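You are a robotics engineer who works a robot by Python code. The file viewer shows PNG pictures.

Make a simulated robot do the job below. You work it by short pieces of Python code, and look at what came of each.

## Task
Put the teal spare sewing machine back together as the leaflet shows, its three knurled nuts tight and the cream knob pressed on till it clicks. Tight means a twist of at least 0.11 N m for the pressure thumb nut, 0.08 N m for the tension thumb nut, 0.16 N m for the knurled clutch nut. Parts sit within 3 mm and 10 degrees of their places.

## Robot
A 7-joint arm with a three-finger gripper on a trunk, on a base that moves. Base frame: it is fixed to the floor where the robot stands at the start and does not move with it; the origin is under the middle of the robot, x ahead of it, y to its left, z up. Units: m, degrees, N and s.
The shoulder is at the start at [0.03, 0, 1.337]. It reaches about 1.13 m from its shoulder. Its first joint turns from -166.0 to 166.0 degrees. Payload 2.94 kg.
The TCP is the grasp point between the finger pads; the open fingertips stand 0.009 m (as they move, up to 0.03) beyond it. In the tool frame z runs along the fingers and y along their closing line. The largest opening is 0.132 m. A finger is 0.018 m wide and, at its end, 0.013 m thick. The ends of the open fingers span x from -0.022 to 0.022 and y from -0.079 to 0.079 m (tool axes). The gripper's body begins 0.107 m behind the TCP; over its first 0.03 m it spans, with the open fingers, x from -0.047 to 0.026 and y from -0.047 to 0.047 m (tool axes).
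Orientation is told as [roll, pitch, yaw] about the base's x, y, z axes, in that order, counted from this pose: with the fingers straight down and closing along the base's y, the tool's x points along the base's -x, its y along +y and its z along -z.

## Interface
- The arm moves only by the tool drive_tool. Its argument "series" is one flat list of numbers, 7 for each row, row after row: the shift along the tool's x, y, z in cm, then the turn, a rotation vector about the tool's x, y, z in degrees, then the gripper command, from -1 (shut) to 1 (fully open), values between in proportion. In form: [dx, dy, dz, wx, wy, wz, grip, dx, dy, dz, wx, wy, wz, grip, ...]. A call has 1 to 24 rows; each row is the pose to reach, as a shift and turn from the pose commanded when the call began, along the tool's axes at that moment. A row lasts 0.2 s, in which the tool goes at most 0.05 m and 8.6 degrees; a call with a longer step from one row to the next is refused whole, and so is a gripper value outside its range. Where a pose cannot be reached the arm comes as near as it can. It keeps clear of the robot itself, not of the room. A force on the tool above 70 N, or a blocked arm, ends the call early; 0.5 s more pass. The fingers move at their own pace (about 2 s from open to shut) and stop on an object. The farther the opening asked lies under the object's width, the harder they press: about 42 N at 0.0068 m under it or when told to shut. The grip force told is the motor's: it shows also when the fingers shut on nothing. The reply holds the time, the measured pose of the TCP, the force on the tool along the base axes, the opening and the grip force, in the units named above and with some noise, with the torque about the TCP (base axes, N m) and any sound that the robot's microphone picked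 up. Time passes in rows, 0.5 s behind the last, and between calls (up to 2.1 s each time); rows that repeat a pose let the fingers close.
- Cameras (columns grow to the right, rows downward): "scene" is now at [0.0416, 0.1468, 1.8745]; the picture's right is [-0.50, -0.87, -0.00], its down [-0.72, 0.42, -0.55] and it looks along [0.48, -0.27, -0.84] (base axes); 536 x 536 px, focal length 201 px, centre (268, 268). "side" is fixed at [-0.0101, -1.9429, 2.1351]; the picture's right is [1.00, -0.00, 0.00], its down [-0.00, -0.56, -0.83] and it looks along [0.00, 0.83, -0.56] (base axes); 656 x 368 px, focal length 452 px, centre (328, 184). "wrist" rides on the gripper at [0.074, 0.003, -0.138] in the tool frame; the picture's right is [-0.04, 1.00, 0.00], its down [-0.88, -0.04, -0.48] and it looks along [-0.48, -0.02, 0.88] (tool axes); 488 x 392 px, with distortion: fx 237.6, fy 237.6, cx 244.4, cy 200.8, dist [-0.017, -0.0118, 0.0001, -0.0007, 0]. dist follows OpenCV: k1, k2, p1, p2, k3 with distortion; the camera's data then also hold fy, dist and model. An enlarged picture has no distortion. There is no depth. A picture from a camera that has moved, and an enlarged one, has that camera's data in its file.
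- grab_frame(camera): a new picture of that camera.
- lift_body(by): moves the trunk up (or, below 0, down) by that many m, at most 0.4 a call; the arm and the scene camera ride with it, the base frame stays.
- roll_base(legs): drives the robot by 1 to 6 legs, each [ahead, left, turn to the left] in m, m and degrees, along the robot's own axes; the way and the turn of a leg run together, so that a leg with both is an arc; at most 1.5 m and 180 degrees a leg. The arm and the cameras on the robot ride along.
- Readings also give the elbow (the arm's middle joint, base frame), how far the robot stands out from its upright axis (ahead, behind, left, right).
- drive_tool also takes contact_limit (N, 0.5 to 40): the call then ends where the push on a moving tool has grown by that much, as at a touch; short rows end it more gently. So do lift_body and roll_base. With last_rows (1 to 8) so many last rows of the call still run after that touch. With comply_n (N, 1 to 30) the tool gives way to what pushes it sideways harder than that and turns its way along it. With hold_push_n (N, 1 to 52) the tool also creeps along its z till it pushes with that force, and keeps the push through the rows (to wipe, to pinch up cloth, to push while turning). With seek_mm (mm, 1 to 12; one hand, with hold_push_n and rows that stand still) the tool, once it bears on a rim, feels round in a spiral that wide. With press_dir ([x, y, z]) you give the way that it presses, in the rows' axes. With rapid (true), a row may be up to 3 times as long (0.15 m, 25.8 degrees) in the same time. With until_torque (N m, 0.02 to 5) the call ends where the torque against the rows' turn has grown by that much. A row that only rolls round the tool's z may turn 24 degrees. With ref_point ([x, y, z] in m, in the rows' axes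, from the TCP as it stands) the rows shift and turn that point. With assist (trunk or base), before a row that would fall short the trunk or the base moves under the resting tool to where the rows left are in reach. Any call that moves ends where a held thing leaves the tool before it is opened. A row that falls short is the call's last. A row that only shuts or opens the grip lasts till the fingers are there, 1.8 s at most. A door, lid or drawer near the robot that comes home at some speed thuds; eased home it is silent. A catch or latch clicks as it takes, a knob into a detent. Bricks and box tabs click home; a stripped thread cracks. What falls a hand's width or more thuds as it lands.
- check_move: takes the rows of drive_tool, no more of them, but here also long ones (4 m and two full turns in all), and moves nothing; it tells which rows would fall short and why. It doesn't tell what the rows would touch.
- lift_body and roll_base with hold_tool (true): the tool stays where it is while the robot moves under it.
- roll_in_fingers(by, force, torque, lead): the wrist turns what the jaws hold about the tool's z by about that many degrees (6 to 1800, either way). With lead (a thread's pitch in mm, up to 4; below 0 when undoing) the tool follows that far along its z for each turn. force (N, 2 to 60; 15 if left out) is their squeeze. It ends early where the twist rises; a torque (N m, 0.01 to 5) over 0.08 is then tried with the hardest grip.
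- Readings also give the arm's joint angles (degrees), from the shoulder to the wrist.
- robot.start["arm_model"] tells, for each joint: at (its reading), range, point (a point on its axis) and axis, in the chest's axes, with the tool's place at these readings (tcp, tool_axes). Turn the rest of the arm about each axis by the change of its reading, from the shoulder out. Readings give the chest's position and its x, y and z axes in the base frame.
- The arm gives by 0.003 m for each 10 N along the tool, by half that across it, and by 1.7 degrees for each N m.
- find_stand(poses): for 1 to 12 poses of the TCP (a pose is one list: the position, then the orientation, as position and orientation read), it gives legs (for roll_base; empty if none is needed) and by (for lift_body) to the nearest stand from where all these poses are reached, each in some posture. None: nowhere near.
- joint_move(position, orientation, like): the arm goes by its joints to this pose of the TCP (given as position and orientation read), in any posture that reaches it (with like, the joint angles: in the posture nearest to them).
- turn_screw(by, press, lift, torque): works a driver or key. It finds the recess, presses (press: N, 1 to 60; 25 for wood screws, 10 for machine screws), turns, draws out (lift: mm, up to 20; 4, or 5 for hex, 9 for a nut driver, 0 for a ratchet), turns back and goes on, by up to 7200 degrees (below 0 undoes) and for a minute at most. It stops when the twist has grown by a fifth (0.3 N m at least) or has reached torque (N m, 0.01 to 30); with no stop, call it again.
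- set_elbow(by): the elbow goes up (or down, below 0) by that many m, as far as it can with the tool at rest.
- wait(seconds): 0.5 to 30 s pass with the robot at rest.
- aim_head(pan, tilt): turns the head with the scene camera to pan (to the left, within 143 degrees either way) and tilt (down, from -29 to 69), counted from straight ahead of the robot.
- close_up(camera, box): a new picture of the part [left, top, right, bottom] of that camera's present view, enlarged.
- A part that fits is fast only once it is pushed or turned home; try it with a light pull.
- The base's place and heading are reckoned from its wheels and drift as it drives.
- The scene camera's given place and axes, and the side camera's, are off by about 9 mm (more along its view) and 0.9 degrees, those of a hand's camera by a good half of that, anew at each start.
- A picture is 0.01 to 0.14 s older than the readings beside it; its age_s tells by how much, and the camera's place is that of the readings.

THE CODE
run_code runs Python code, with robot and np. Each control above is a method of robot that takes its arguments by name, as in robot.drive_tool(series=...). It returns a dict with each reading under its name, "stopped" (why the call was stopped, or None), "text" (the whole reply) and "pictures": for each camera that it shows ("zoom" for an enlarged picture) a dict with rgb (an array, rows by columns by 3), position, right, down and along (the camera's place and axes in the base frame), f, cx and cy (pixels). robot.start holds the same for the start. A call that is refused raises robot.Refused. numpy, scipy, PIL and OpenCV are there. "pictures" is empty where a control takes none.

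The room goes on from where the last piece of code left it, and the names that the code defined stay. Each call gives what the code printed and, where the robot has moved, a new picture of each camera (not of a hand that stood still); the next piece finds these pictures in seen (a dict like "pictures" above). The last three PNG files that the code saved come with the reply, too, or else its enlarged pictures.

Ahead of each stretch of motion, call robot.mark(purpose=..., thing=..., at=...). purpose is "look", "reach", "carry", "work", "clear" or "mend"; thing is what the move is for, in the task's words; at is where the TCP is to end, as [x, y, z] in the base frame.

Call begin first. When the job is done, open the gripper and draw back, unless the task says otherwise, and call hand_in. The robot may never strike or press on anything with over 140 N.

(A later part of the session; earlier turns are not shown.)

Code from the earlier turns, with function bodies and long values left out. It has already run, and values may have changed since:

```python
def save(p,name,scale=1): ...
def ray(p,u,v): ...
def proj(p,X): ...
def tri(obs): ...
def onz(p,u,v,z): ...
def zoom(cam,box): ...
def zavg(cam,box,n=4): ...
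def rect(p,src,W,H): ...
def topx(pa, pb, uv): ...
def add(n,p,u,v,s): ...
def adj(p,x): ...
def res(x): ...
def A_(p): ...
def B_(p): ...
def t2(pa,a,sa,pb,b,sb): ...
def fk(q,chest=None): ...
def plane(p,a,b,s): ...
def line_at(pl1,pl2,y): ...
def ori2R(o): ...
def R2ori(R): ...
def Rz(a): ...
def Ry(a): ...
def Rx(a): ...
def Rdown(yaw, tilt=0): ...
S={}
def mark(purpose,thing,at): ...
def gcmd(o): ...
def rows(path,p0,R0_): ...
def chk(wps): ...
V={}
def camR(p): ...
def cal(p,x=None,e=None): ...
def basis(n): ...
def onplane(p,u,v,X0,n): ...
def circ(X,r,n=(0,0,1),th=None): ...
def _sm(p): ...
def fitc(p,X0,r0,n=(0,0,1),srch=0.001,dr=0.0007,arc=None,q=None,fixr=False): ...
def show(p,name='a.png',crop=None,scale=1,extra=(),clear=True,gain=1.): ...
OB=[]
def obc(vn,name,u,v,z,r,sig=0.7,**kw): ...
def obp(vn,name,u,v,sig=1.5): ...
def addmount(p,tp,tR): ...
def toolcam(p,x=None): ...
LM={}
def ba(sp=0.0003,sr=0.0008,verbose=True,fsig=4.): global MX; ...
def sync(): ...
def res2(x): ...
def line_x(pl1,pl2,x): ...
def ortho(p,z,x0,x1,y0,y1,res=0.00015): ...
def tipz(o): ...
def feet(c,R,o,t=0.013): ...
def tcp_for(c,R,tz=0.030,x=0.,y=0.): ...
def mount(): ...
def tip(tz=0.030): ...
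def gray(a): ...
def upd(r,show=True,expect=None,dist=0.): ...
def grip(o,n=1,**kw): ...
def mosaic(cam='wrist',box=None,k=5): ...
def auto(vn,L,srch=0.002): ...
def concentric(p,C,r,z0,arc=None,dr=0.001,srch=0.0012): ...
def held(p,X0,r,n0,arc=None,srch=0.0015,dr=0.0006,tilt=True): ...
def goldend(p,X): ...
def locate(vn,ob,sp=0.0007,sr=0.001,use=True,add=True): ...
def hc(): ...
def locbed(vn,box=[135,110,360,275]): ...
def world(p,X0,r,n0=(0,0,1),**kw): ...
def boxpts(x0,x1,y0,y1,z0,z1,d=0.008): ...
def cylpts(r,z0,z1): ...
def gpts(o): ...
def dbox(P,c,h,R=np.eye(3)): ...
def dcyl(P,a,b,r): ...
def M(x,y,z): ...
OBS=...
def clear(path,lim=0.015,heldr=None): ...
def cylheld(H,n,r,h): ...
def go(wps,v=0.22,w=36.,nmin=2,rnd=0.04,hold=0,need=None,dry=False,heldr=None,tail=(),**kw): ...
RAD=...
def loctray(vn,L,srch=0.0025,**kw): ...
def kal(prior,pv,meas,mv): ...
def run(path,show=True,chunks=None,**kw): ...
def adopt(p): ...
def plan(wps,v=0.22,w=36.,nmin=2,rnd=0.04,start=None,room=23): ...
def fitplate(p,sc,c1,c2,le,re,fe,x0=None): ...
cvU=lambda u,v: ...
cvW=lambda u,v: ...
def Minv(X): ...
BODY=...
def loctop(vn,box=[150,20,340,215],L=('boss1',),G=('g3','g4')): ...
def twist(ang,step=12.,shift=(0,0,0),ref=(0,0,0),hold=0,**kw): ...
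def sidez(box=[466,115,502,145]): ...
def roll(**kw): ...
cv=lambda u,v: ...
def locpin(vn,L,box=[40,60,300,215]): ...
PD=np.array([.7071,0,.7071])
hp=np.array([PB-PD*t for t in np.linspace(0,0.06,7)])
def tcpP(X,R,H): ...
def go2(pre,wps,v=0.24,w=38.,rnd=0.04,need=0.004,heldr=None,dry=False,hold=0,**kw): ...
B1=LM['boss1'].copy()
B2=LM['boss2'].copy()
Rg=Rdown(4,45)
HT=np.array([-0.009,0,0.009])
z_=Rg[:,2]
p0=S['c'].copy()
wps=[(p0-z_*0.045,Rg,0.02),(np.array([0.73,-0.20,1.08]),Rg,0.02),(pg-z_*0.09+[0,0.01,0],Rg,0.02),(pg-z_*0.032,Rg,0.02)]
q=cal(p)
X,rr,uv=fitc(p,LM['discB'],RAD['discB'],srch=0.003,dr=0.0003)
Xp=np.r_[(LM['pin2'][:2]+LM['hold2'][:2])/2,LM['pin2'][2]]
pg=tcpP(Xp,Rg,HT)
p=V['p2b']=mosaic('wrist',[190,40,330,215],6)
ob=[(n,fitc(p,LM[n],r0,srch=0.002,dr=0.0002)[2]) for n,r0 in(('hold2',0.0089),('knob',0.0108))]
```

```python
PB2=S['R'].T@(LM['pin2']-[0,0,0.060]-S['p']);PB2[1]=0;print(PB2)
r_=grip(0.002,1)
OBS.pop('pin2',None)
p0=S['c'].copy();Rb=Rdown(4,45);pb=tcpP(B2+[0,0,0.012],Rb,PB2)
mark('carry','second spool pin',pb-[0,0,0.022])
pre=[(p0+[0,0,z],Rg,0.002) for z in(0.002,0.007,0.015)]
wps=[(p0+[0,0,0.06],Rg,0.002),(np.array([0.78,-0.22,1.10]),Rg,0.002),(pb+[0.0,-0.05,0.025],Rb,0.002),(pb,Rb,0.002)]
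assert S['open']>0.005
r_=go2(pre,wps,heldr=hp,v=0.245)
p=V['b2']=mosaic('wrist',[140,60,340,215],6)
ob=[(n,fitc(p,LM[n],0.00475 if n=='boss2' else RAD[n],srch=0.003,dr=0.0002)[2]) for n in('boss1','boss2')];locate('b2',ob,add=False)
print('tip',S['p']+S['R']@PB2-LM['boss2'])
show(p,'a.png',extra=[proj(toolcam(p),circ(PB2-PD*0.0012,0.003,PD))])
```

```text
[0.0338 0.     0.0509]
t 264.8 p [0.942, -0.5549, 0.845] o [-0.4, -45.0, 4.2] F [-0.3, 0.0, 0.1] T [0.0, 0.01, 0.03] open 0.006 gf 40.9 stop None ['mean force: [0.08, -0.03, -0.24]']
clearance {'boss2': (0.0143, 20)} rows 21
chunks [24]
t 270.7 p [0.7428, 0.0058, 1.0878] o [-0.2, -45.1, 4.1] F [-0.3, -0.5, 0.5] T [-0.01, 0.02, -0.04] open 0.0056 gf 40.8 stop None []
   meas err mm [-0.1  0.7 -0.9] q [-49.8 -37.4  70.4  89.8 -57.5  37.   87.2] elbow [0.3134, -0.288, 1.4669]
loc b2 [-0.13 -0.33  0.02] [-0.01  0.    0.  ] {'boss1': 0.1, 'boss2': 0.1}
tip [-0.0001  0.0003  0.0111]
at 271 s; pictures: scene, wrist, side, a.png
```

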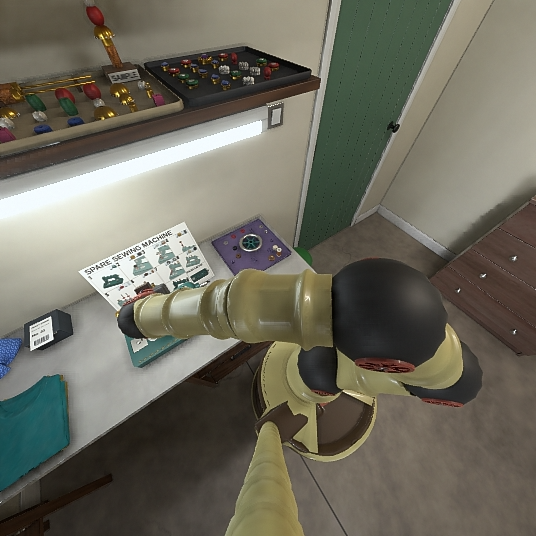

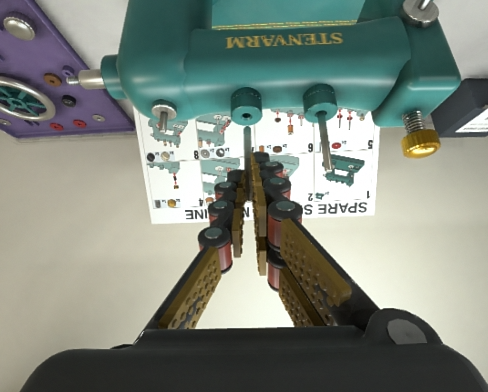

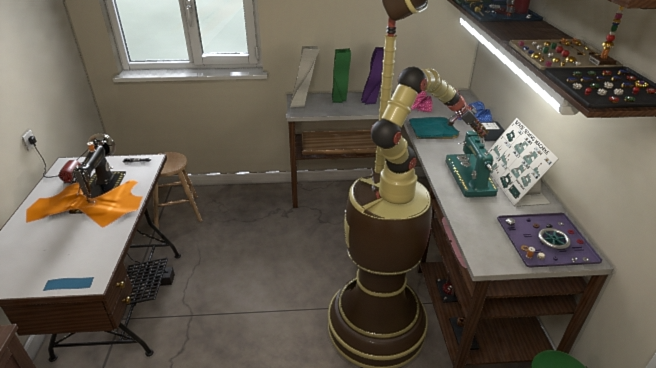

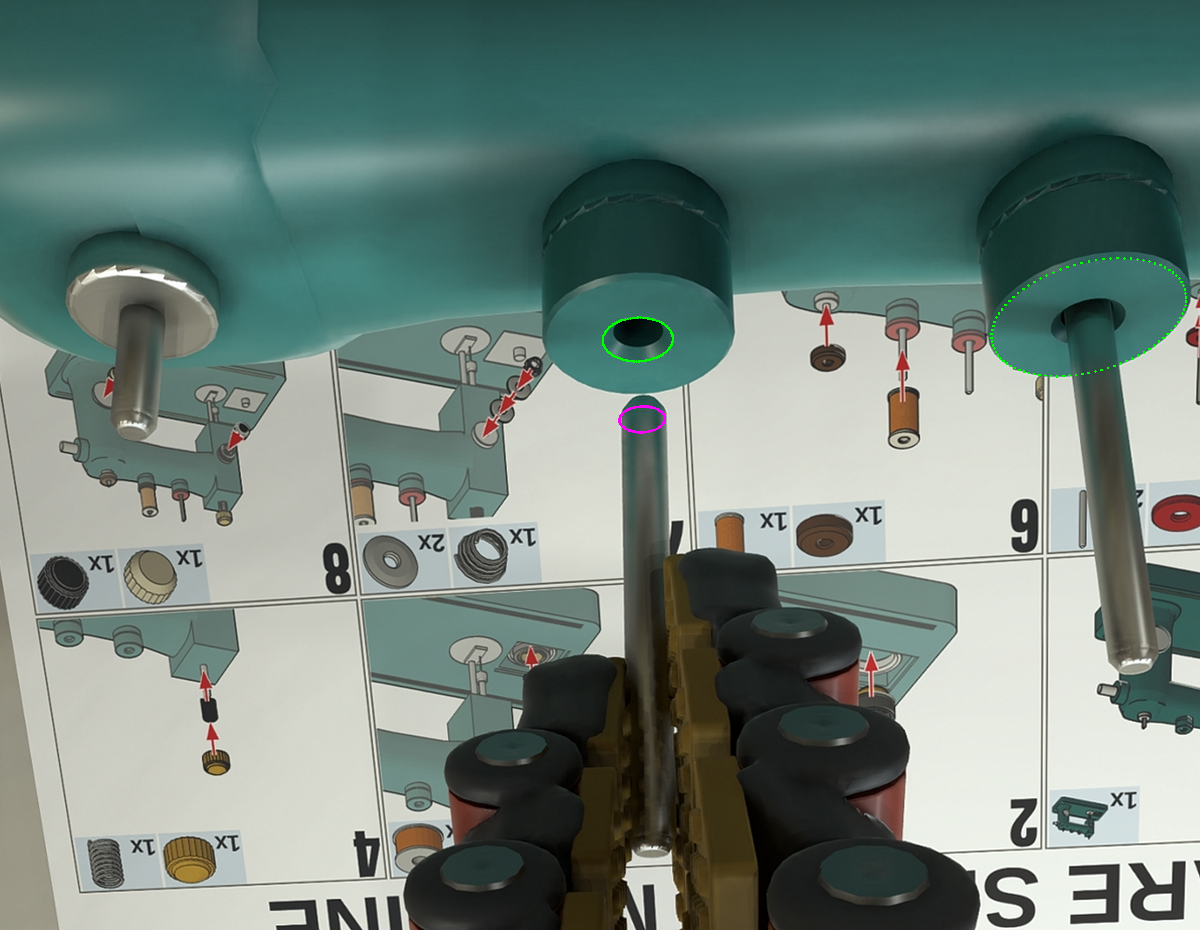

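```python
e_=V['b2']['e']
ps=V['b2s']=mosaic('wrist',[40,20,200,150],6)
R_=S['R'];pt=tcpP(LM['boss2']+[0.0002,-0.0002,0],R_,PB2)
r_=go([(pt+[0,0,0.004],R_),(pt-[0,0,0.015],R_)],v=0.018,rnd=0.003,contact_limit=8)
print('tip',S['p']+S['R']@PB2-LM['boss2'])
show(ps,'b.png',scale=1.5)
p=mosaic('wrist',[190,70,340,220],6);show(p,'a.png')
```

```text
t 272.8 p [0.7431, 0.0066, 1.0668] o [-0.3, -45.4, 4.2] F [-0.8, -1.5, 6.7] T [-0.15, 0.01, -0.03] open 0.0061 gf 40.5 stop None []
   meas err mm [0.2 0.6 4.8] q [-49.9 -37.2  73.4  88.9 -60.4  36.   90.7] elbow [0.3172, -0.282, 1.4601]
tip [ 0.0006  0.0003 -0.0102]
at 273 s; pictures: scene, wrist, side, b.png, a.png
```

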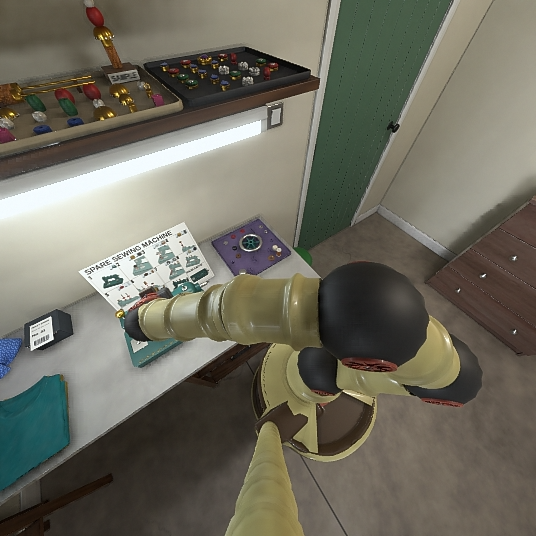

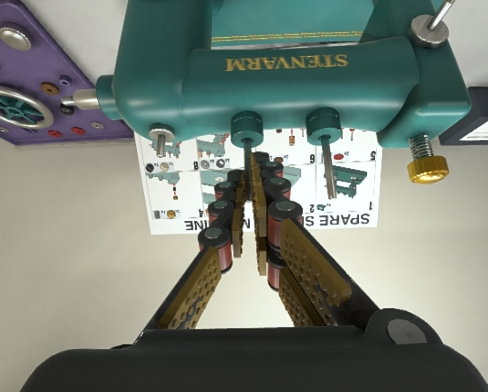

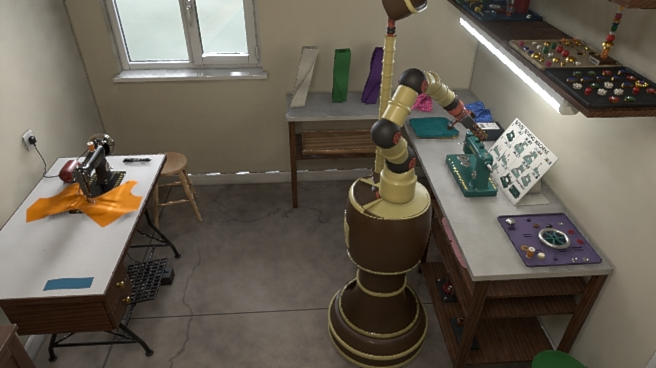

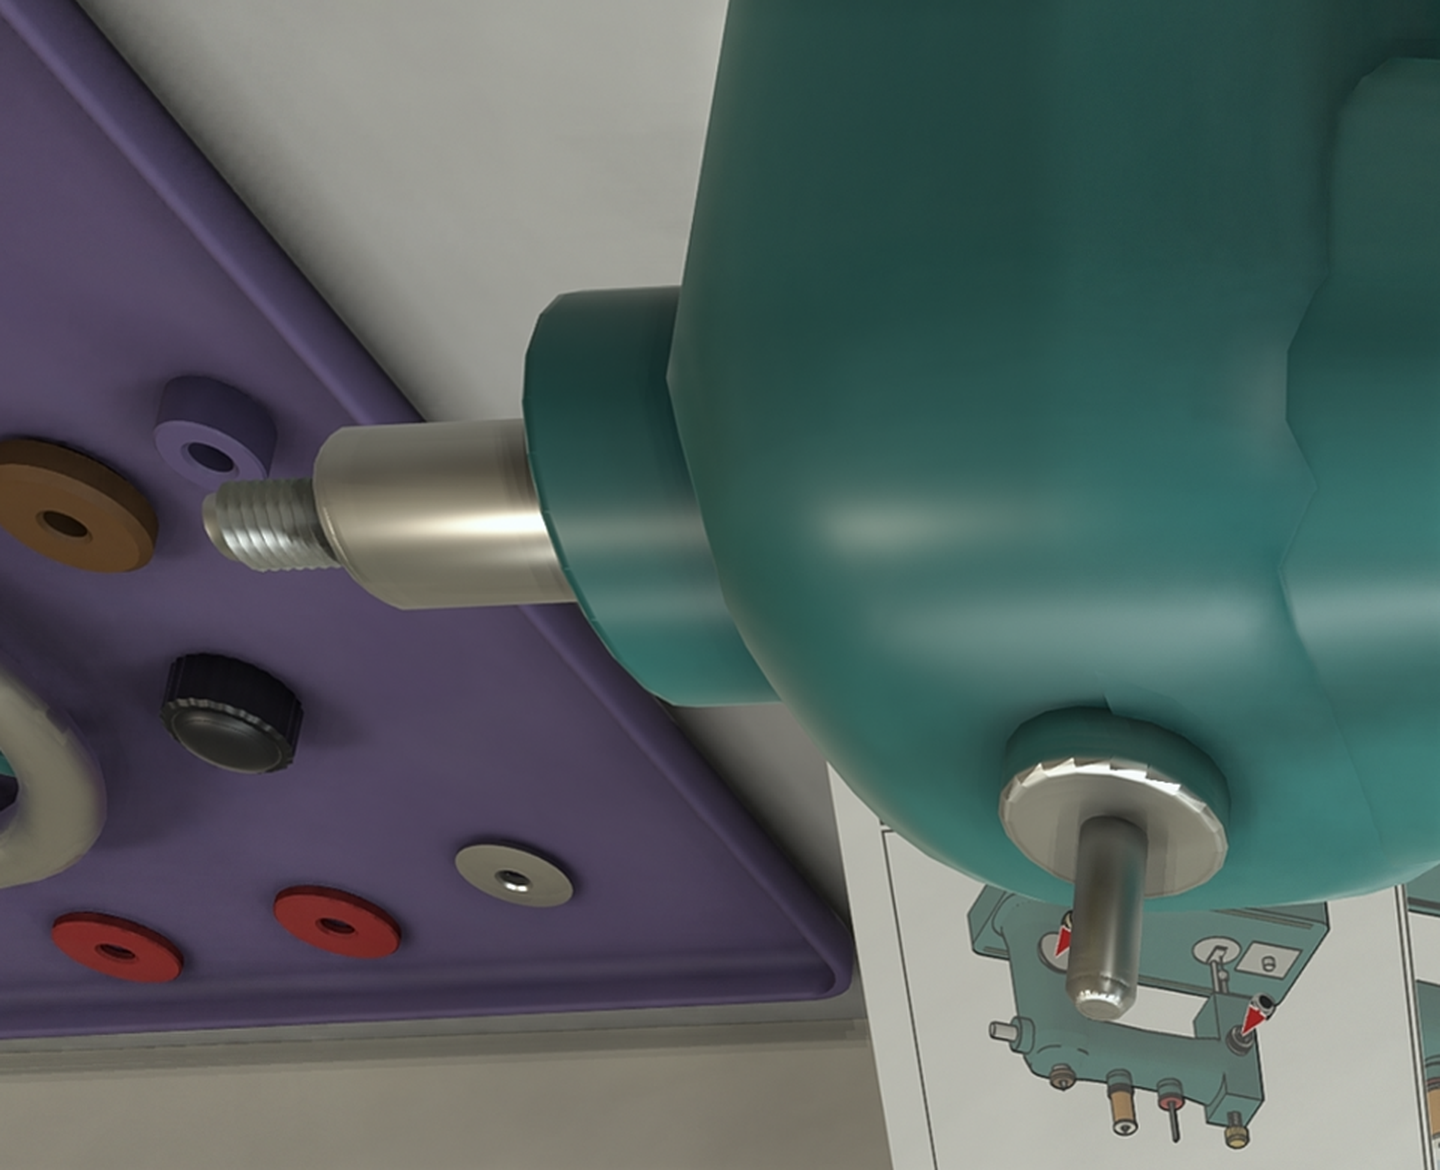

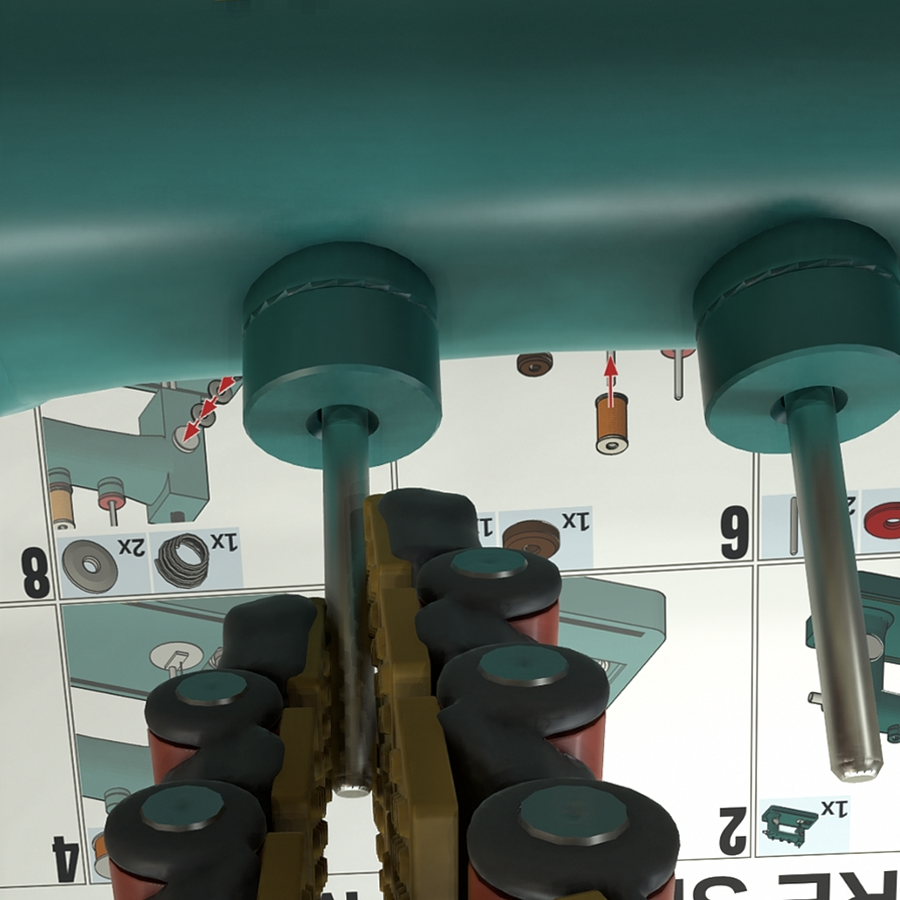

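```python
S['c']=pt-[0,0,0.015];S['cv']=0.0005**2
mark('clear','second spool pin',S['p'])
r_=run([(S['c']+[0,0,0.0045],S['R'],0.002),(S['c']+[0,0,0.0048],S['R'],0.02),(S['c']+[0,0,0.0048],S['R'],0.02),(S['c']+[0,0,0.0048],S['R'],0.02)])
OBS['mpin2']=lambda P:dcyl(P,B2,B2+[0,0,0.050],0.003)
print([ (o,tipz(o)) for o in(0.02,0.028,0.04,0.06)])
print(BODY.min(0),BODY.max(0),len(BODY))
p=V['p2r']=mosaic('wrist',[140,70,345,220],6)
ob=[(n,fitc(p,LM[n],RAD[n],srch=0.002,dr=0.0002)[2]) for n in('boss1','boss2')];locate('p2r',ob,add=False)
q=cal(p);show(p,'a.png',extra=[proj(q,circ(B+[0,0,0.0495],0.002)) for B in(B1,B2)])
```

```text
t 274.3 p [0.7435, 0.0063, 1.067] o [-0.4, -45.2, 4.2] F [0.0, 0.5, -0.9] T [0.04, -0.02, 0.0] open 0.0202 gf 0.1 stop None ['mean force: [-0.08, -0.19, -0.16]']
   meas err mm [ 1.3  0.4 -0.1] q [-49.8 -37.2  73.1  89.2 -60.   36.   90.3] elbow [0.3176, -0.2828, 1.4617]
[(0.02, 0.03), (0.028, 0.03), (0.04, 0.029873147533248153), (0.06, 0.028577783616606088)]
[-0.047  -0.047  -0.3107] [ 0.097  0.047 -0.107] 1202
loc p2r [-0.41  0.06 -0.51] [-0.02  0.    0.01] {'boss1': 0.4, 'boss2': 0.4}
at 274 s; pictures: scene, wrist, side, a.png
```

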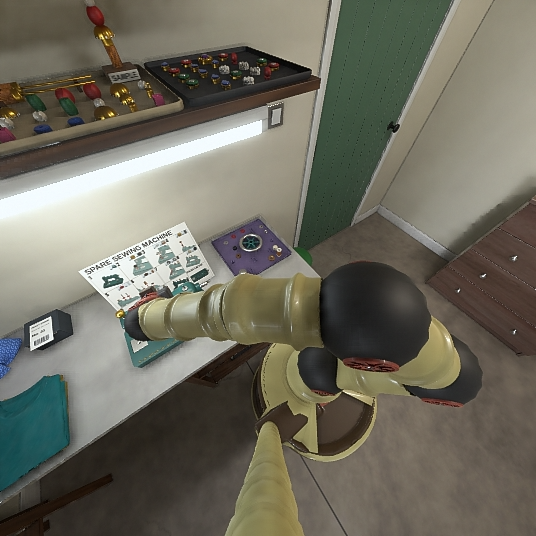

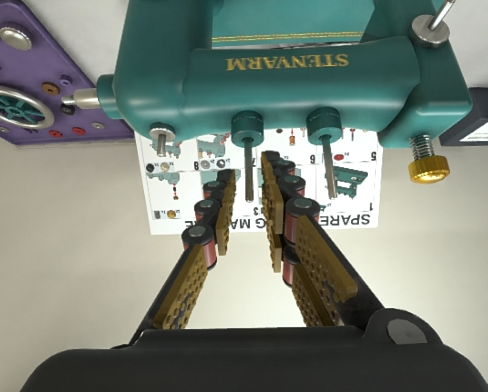

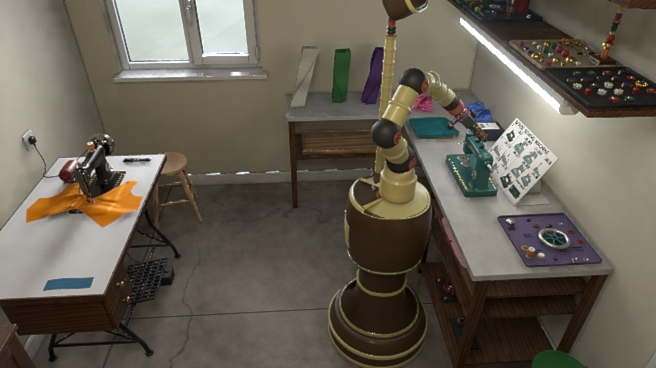

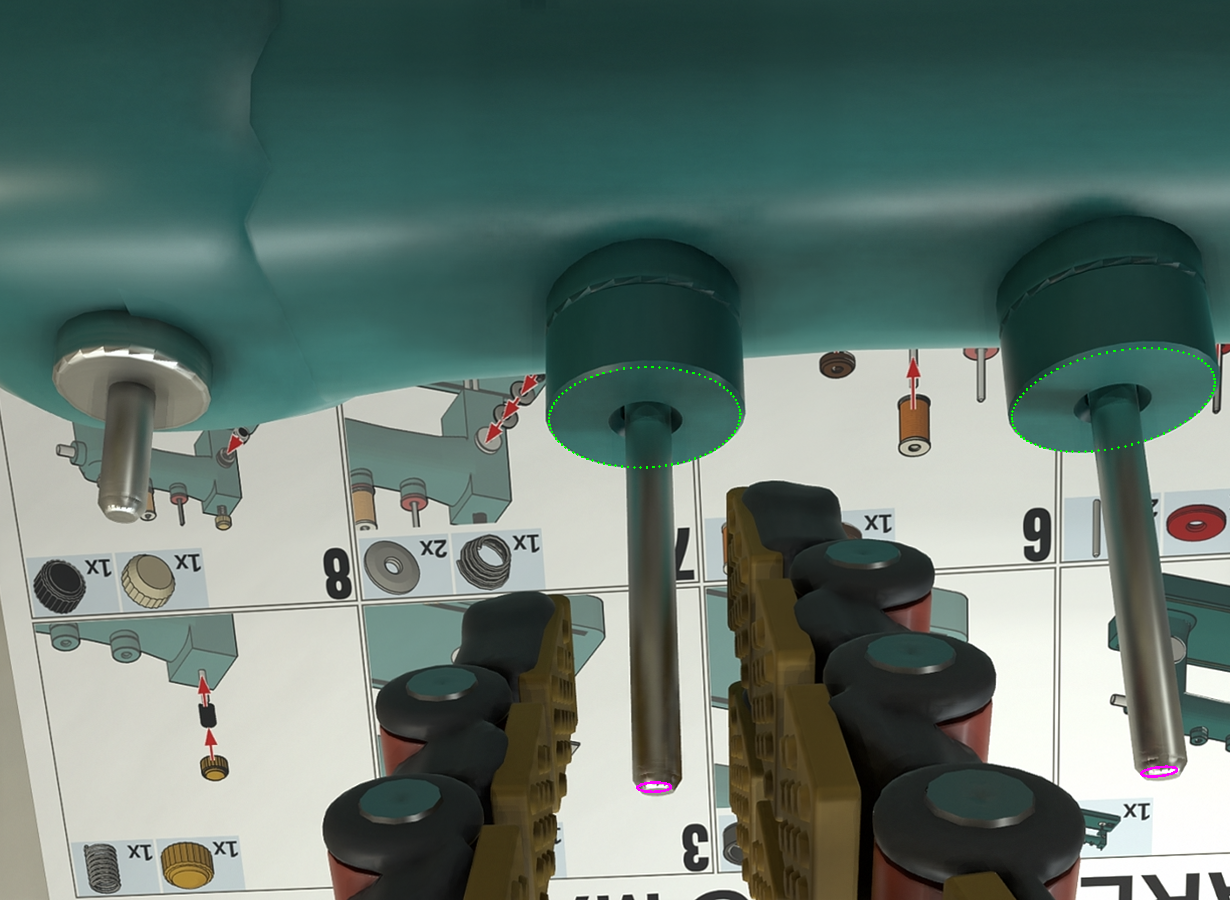

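```python
Rg=Rdown(4,0.5);p0=S['c'].copy();z_=S['R'][:,2];FLOOR=0.7843
X=LM['red2'];pg=tcp_for([X[0],X[1],FLOOR],Rg,0.030)
wps=[(p0-z_*0.045,Rdown(4,45),0.02),(np.array([0.76,-0.22,1.06]),Rdown(4,28),0.04),(pg+[-0.04,0.0,0.085],Rdown(4,3),0.04),(pg+[0,0,0.014],Rg,0.04)]
chk(wps+[(pg,Rg)])
mark('reach','first red felt',pg)
r_=go(wps,v=0.245,need=0.003,rnd=0.04)
p=V['r2a']=mosaic('wrist',[120,60,370,230],5);q=cal(p)
ob=[(n,fitc(p,LM[n],RAD[n],srch=0.003,dr=0.0002)[2]) for n in('red2','discB','red1')];locate('r2a',ob,add=False)
show(p,'a.png')
```

```text
every row is in reach
clearance {'mpin2': (0.007, 1)} rows 21
t 279.3 p [1.097, -0.378, 0.8257] o [0.3, -0.4, 4.0] F [-0.2, -0.3, 0.4] T [0.0, 0.0, 0.01] open 0.0399 gf 0.1 stop None []
   meas err mm [-0.5  0.9 -2.3] q [ 5.2 54.8 23.  40.7  0.4 60.8 -9.5] elbow [0.703, -0.3469, 1.2608]
loc r2a [ 0.35 -0.26  0.17] [ 0.02  0.   -0.03] {'red2': 1.1, 'discB': 0.3, 'red1': 0.8}
at 279 s; pictures: scene, wrist, side, a.png
```

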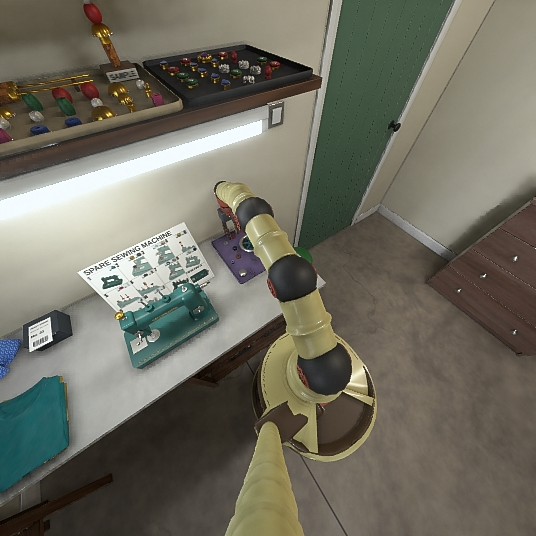

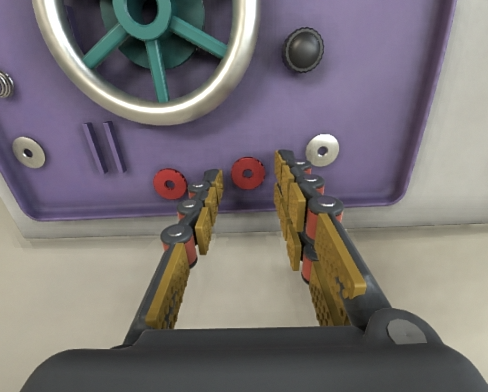

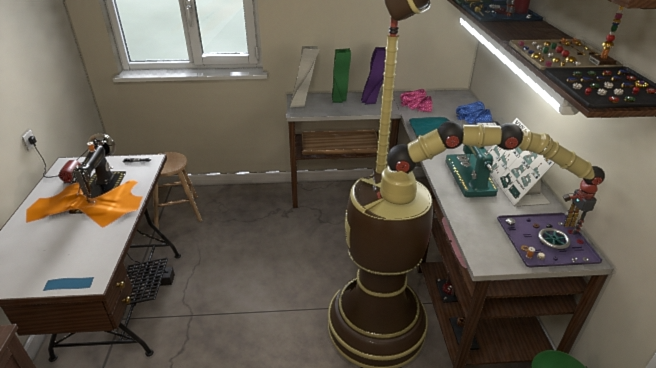

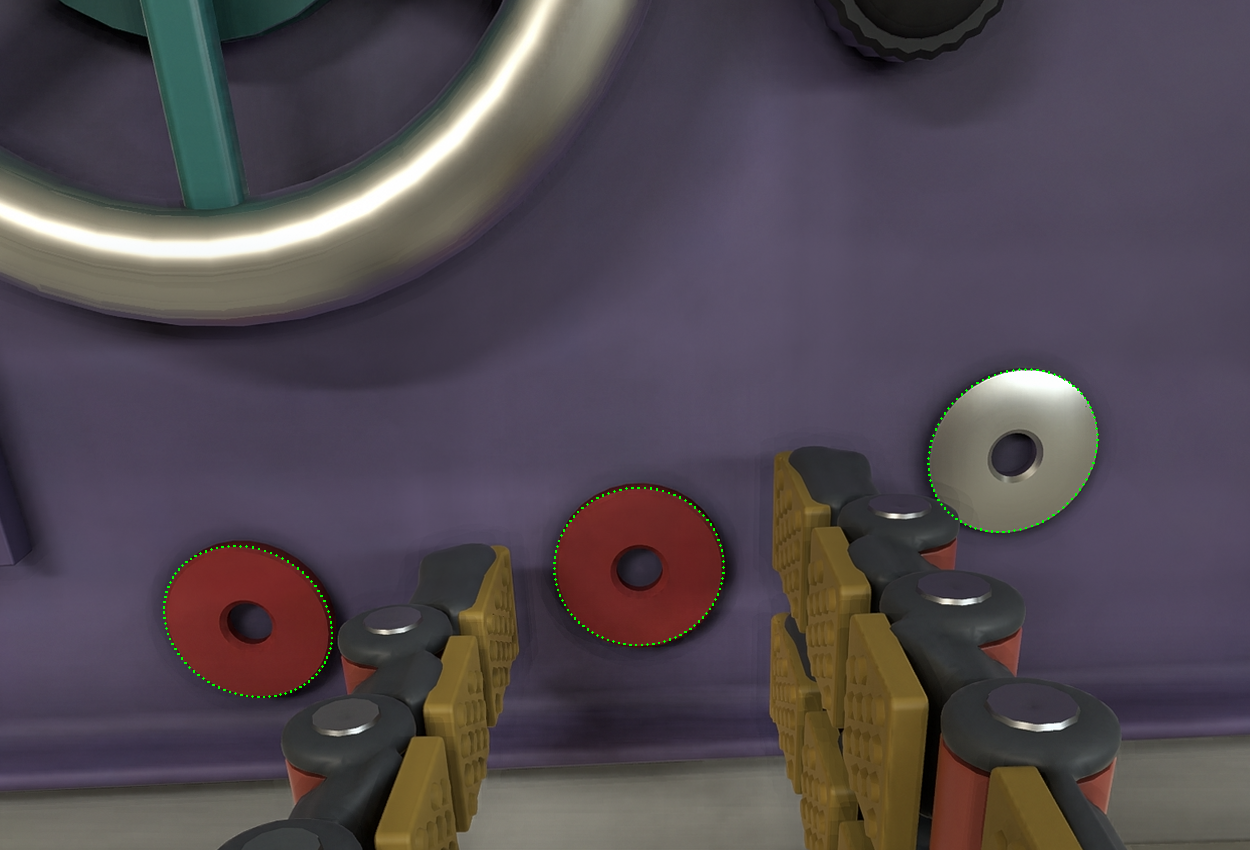

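```python
pf=V['r2f']=mosaic('wrist',[0,0,360,210],5)
auto('r2f',[(n,RAD[n]) for n in('red2','discB','red1','discA')])
show(pf,'b.png')
X=LM['red2'];pg=tcp_for([X[0],X[1],FLOOR],Rg,0.030,x=0.0003)
r_=go([(pg+[0,0,0.003],Rg,0.036),(pg-[0,0,0.003],Rg,0.036)],v=0.014,rnd=0.002,contact_limit=3)
p=V['r2b']=mosaic('wrist',[150,120,350,220],5)
ob=[(n,fitc(p,LM[n],RAD[n],srch=0.002,dr=0.0002)[2]) for n in('red2','discB')];locate('r2b',ob,add=False)
print('felt in tool',S['R'].T@(LM['red2']-S['p'])*1000, S['p'])
show(p,'a.png')
```

```text
r2f red2 [-0.1  0.1  0. ] 27.67
r2f discB [ 0. -0.  0.] 25.9
r2f red1 [ 0.1 -0.   0. ] 27.84
r2f discA [-0.2  0.2  0. ] 25.92
t 281.3 p [1.0969, -0.3808, 0.814] o [0.0, -0.5, 3.9] F [-1.3, 0.4, 0.5] T [0.02, 0.03, -0.02] open 0.0362 gf 0.0 stop stopped in row 8: the force on the tool changed by as much as was asked; the commanded pose now lies on the row's line, as far along as the tool got ["stopped in row 8: the force on the tool changed by as much as was asked; the commanded pose now lies on the row's line, as far along as the tool got"]
   meas err mm [-1.   0.   2.4] q [ 5.1 55.5 23.3 40.7  0.1 59.7 -9.4] elbow [0.7092, -0.3424, 1.2552]
loc r2b [ 0.01 -0.19  0.57] [-0.01 -0.    0.02] {'red2': 0.4, 'discB': 0.3}
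felt in tool [-0.701   0.1299 27.2426] [ 1.0962 -0.38    0.8143]
at 281 s; pictures: scene, wrist, side, b.png, a.png
```

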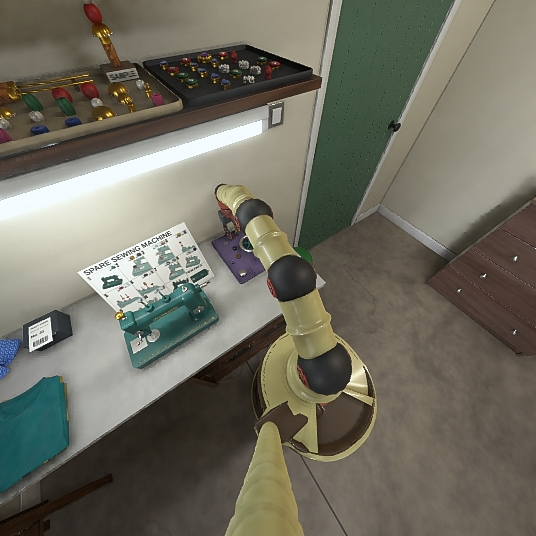

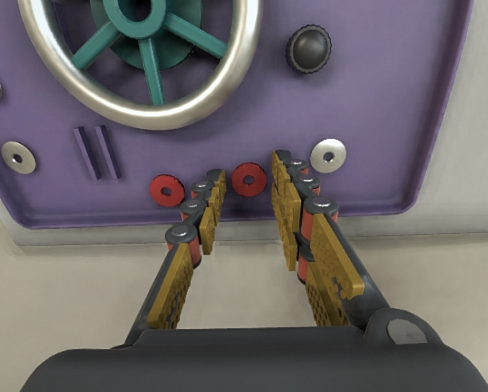

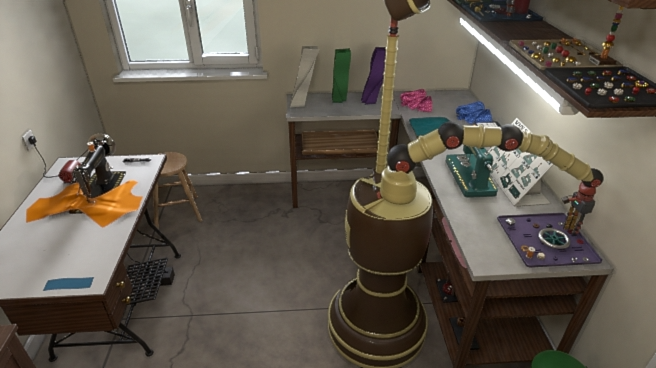

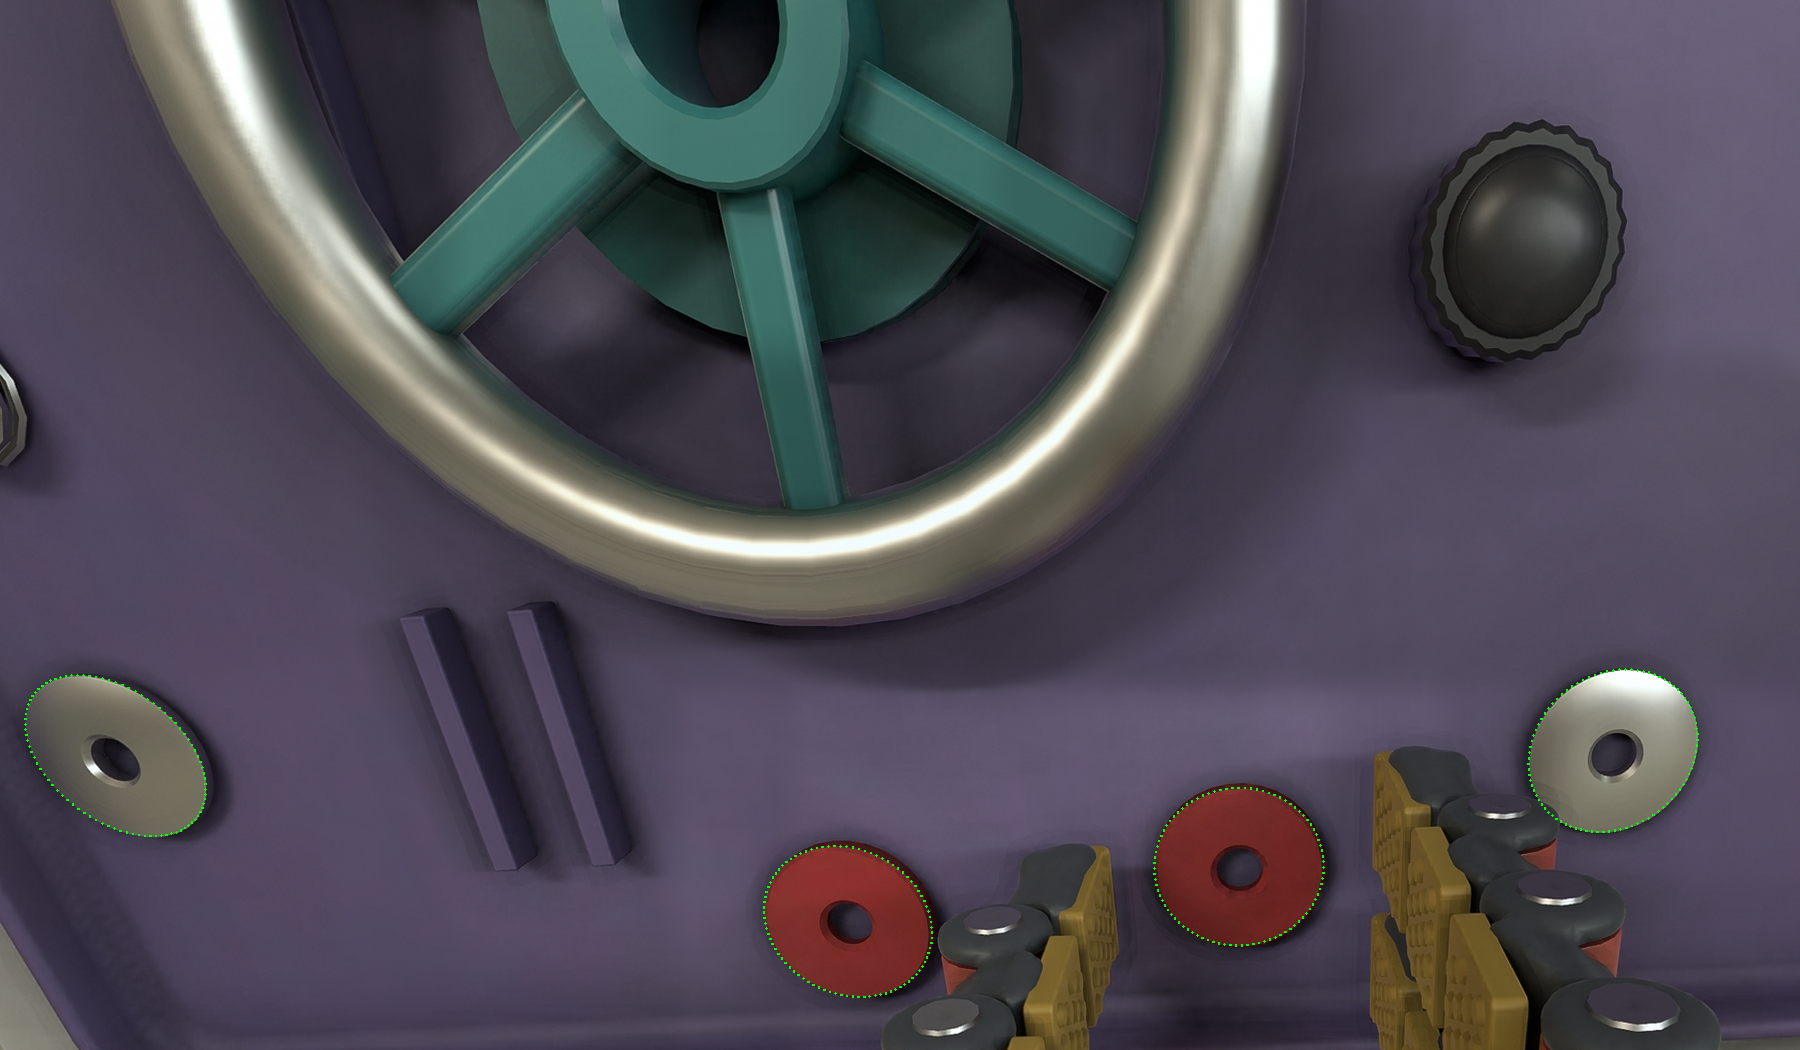

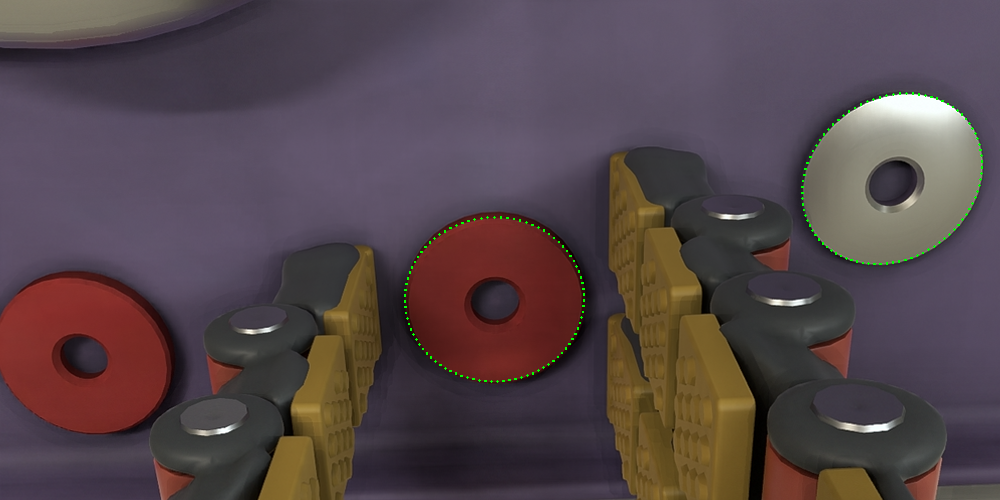

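```python
r_=grip(0.0238,2)
p=V['r2c']=mosaic('wrist',[200,140,300,220],6)
H,n=held(p,[0,0,0.0272],0.0139,[0,0,-1.]);print(H*1000,n)
show(p,'a.png',scale=2)
```

```text
t 282.2 p [1.0971, -0.3784, 0.8145] o [-0.1, -0.4, 3.9] F [0.1, -0.9, 1.5] T [0.03, 0.03, 0.02] open 0.0272 gf 16.0 stop None ['mean force: [0.21, 0.18, 0.14]']
[-0.0489  0.0203 26.5333] [-0.0065 -0.0049 -1.    ]
at 282 s; pictures: scene, wrist, side, a.png
```

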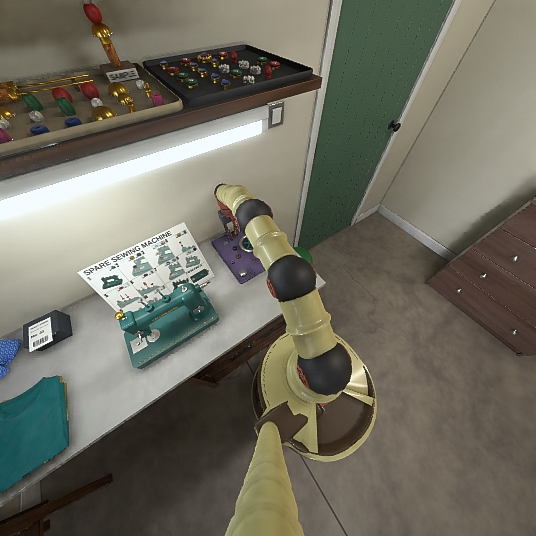

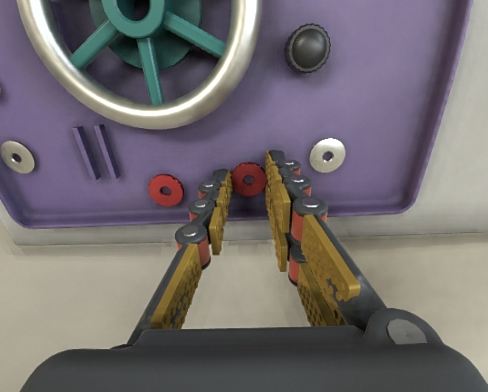

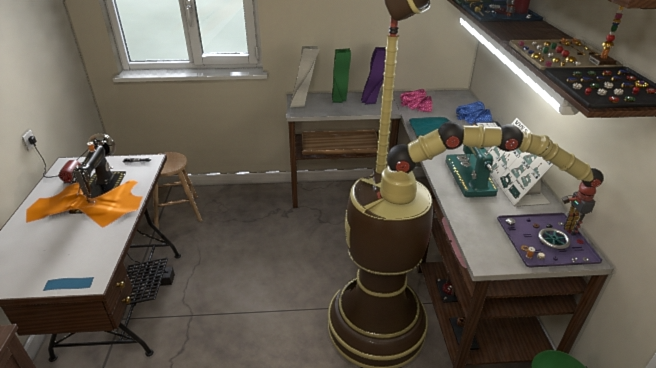

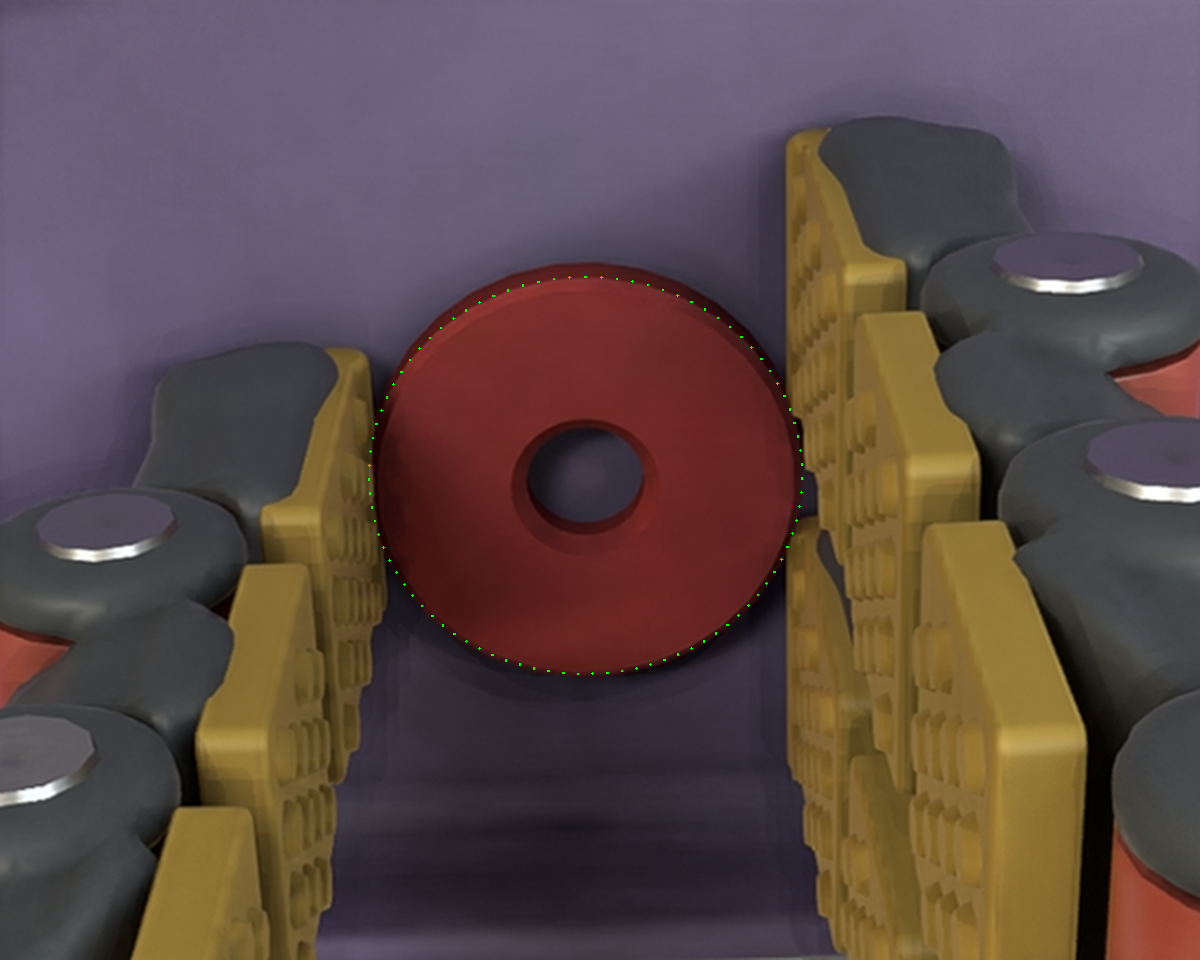

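```python
HF=np.array([-0.0002,0,0.0285]);hf=cylheld(HF+[0,0,0.0015],[0,0,1.],0.014,0.003)
PT1=B1+[0,0,0.0498];PT2=B2+[0,0,0.0498]
Rb=Rdown(4,6);p0=S['c'].copy();g_=S['g']
pb=tcpP(PT1+[0,0,0.011],Rb,HF)
wps=[(p0+[0,0,0.06],Rg,g_),(np.array([0.80,-0.27,1.03]),Rdown(4,10),g_),(np.array([0.715,-0.08,1.115]),Rdown(4,10),g_),(pb+[-0.012,-0.04,0.010],Rdown(4,8),g_),(pb,Rb,g_)]
chk(wps+[(pb-[0,0,0.06],Rdown(4,1))])
path=go(wps,v=0.245,dry=True,heldr=hf)
print(clear(path,lim=0.04,heldr=hf))
```

```text
every row is in reach
clearance {'bench': (0.0061, 0), 'mpin1': (0.012, 18)} rows 22
clearance {'lamp': (0.0308, 21), 'wall': (0.0189, 0), 'bench': (0.0061, 0), 'wheel': (0.0343, 0), 'mpin1': (0.012, 18), 'mpin2': (0.0178, 17)} rows 22
0.0061
at 282 s; pictures: scene, wrist, side
```

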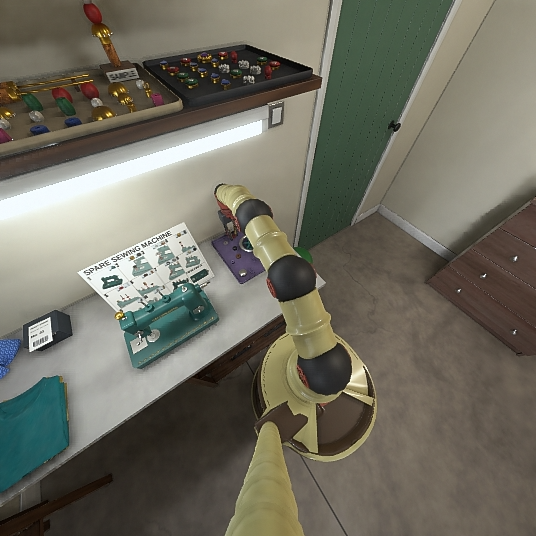

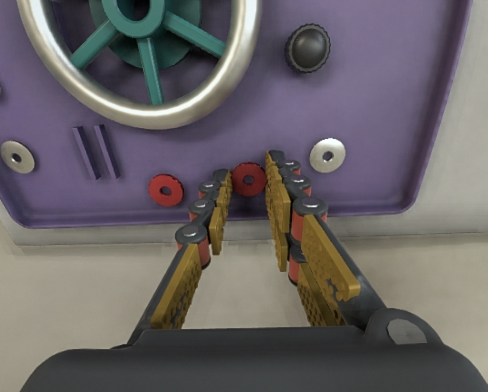

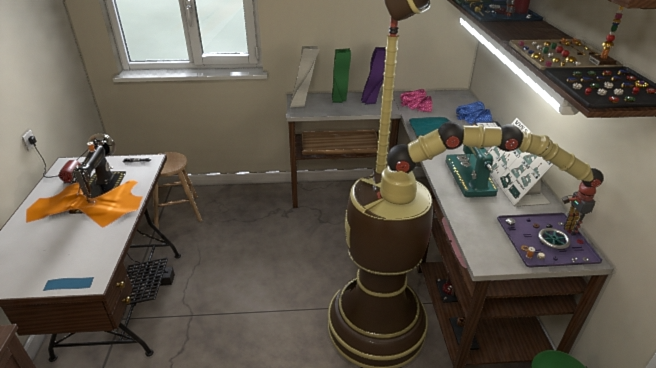

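```python
mark('carry','first red felt',tcpP(B1+[0,0,0.0015],Rdown(4,1),HF))
r_=go(wps,v=0.245,need=0.004,heldr=hf)
p=V['f1']=mosaic('wrist',[120,90,360,220],6);q=cal(p)
H,n=held(p,[0,0,0.0272],0.0139,[0,0,-1.]);print(H*1000,n)
show(p,'a.png',extra=[proj(q,circ(B,0.01242)) for B in(B1,B2)]+[proj(q,circ(B,0.002)) for B in(PT1,PT2)])
```

```text
clearance {'bench': (0.0061, 0), 'mpin1': (0.012, 18)} rows 22
t 287.6 p [0.7484, 0.0659, 1.1045] o [0.0, -6.3, 3.8] F [-0.7, -0.6, 0.4] T [0.0, 0.01, -0.01] open 0.0272 gf 15.8 stop None []
   meas err mm [ 0.7 -0.  -0.7] q [-41.6   2.5  29.8  83.4  -4.4  59.1  39.7] elbow [0.4213, -0.2033, 1.5157]
[ 0.3307  0.0832 27.1897] [ 0.1119 -0.0058 -0.9937]
at 288 s; pictures: scene, wrist, side, a.png
```

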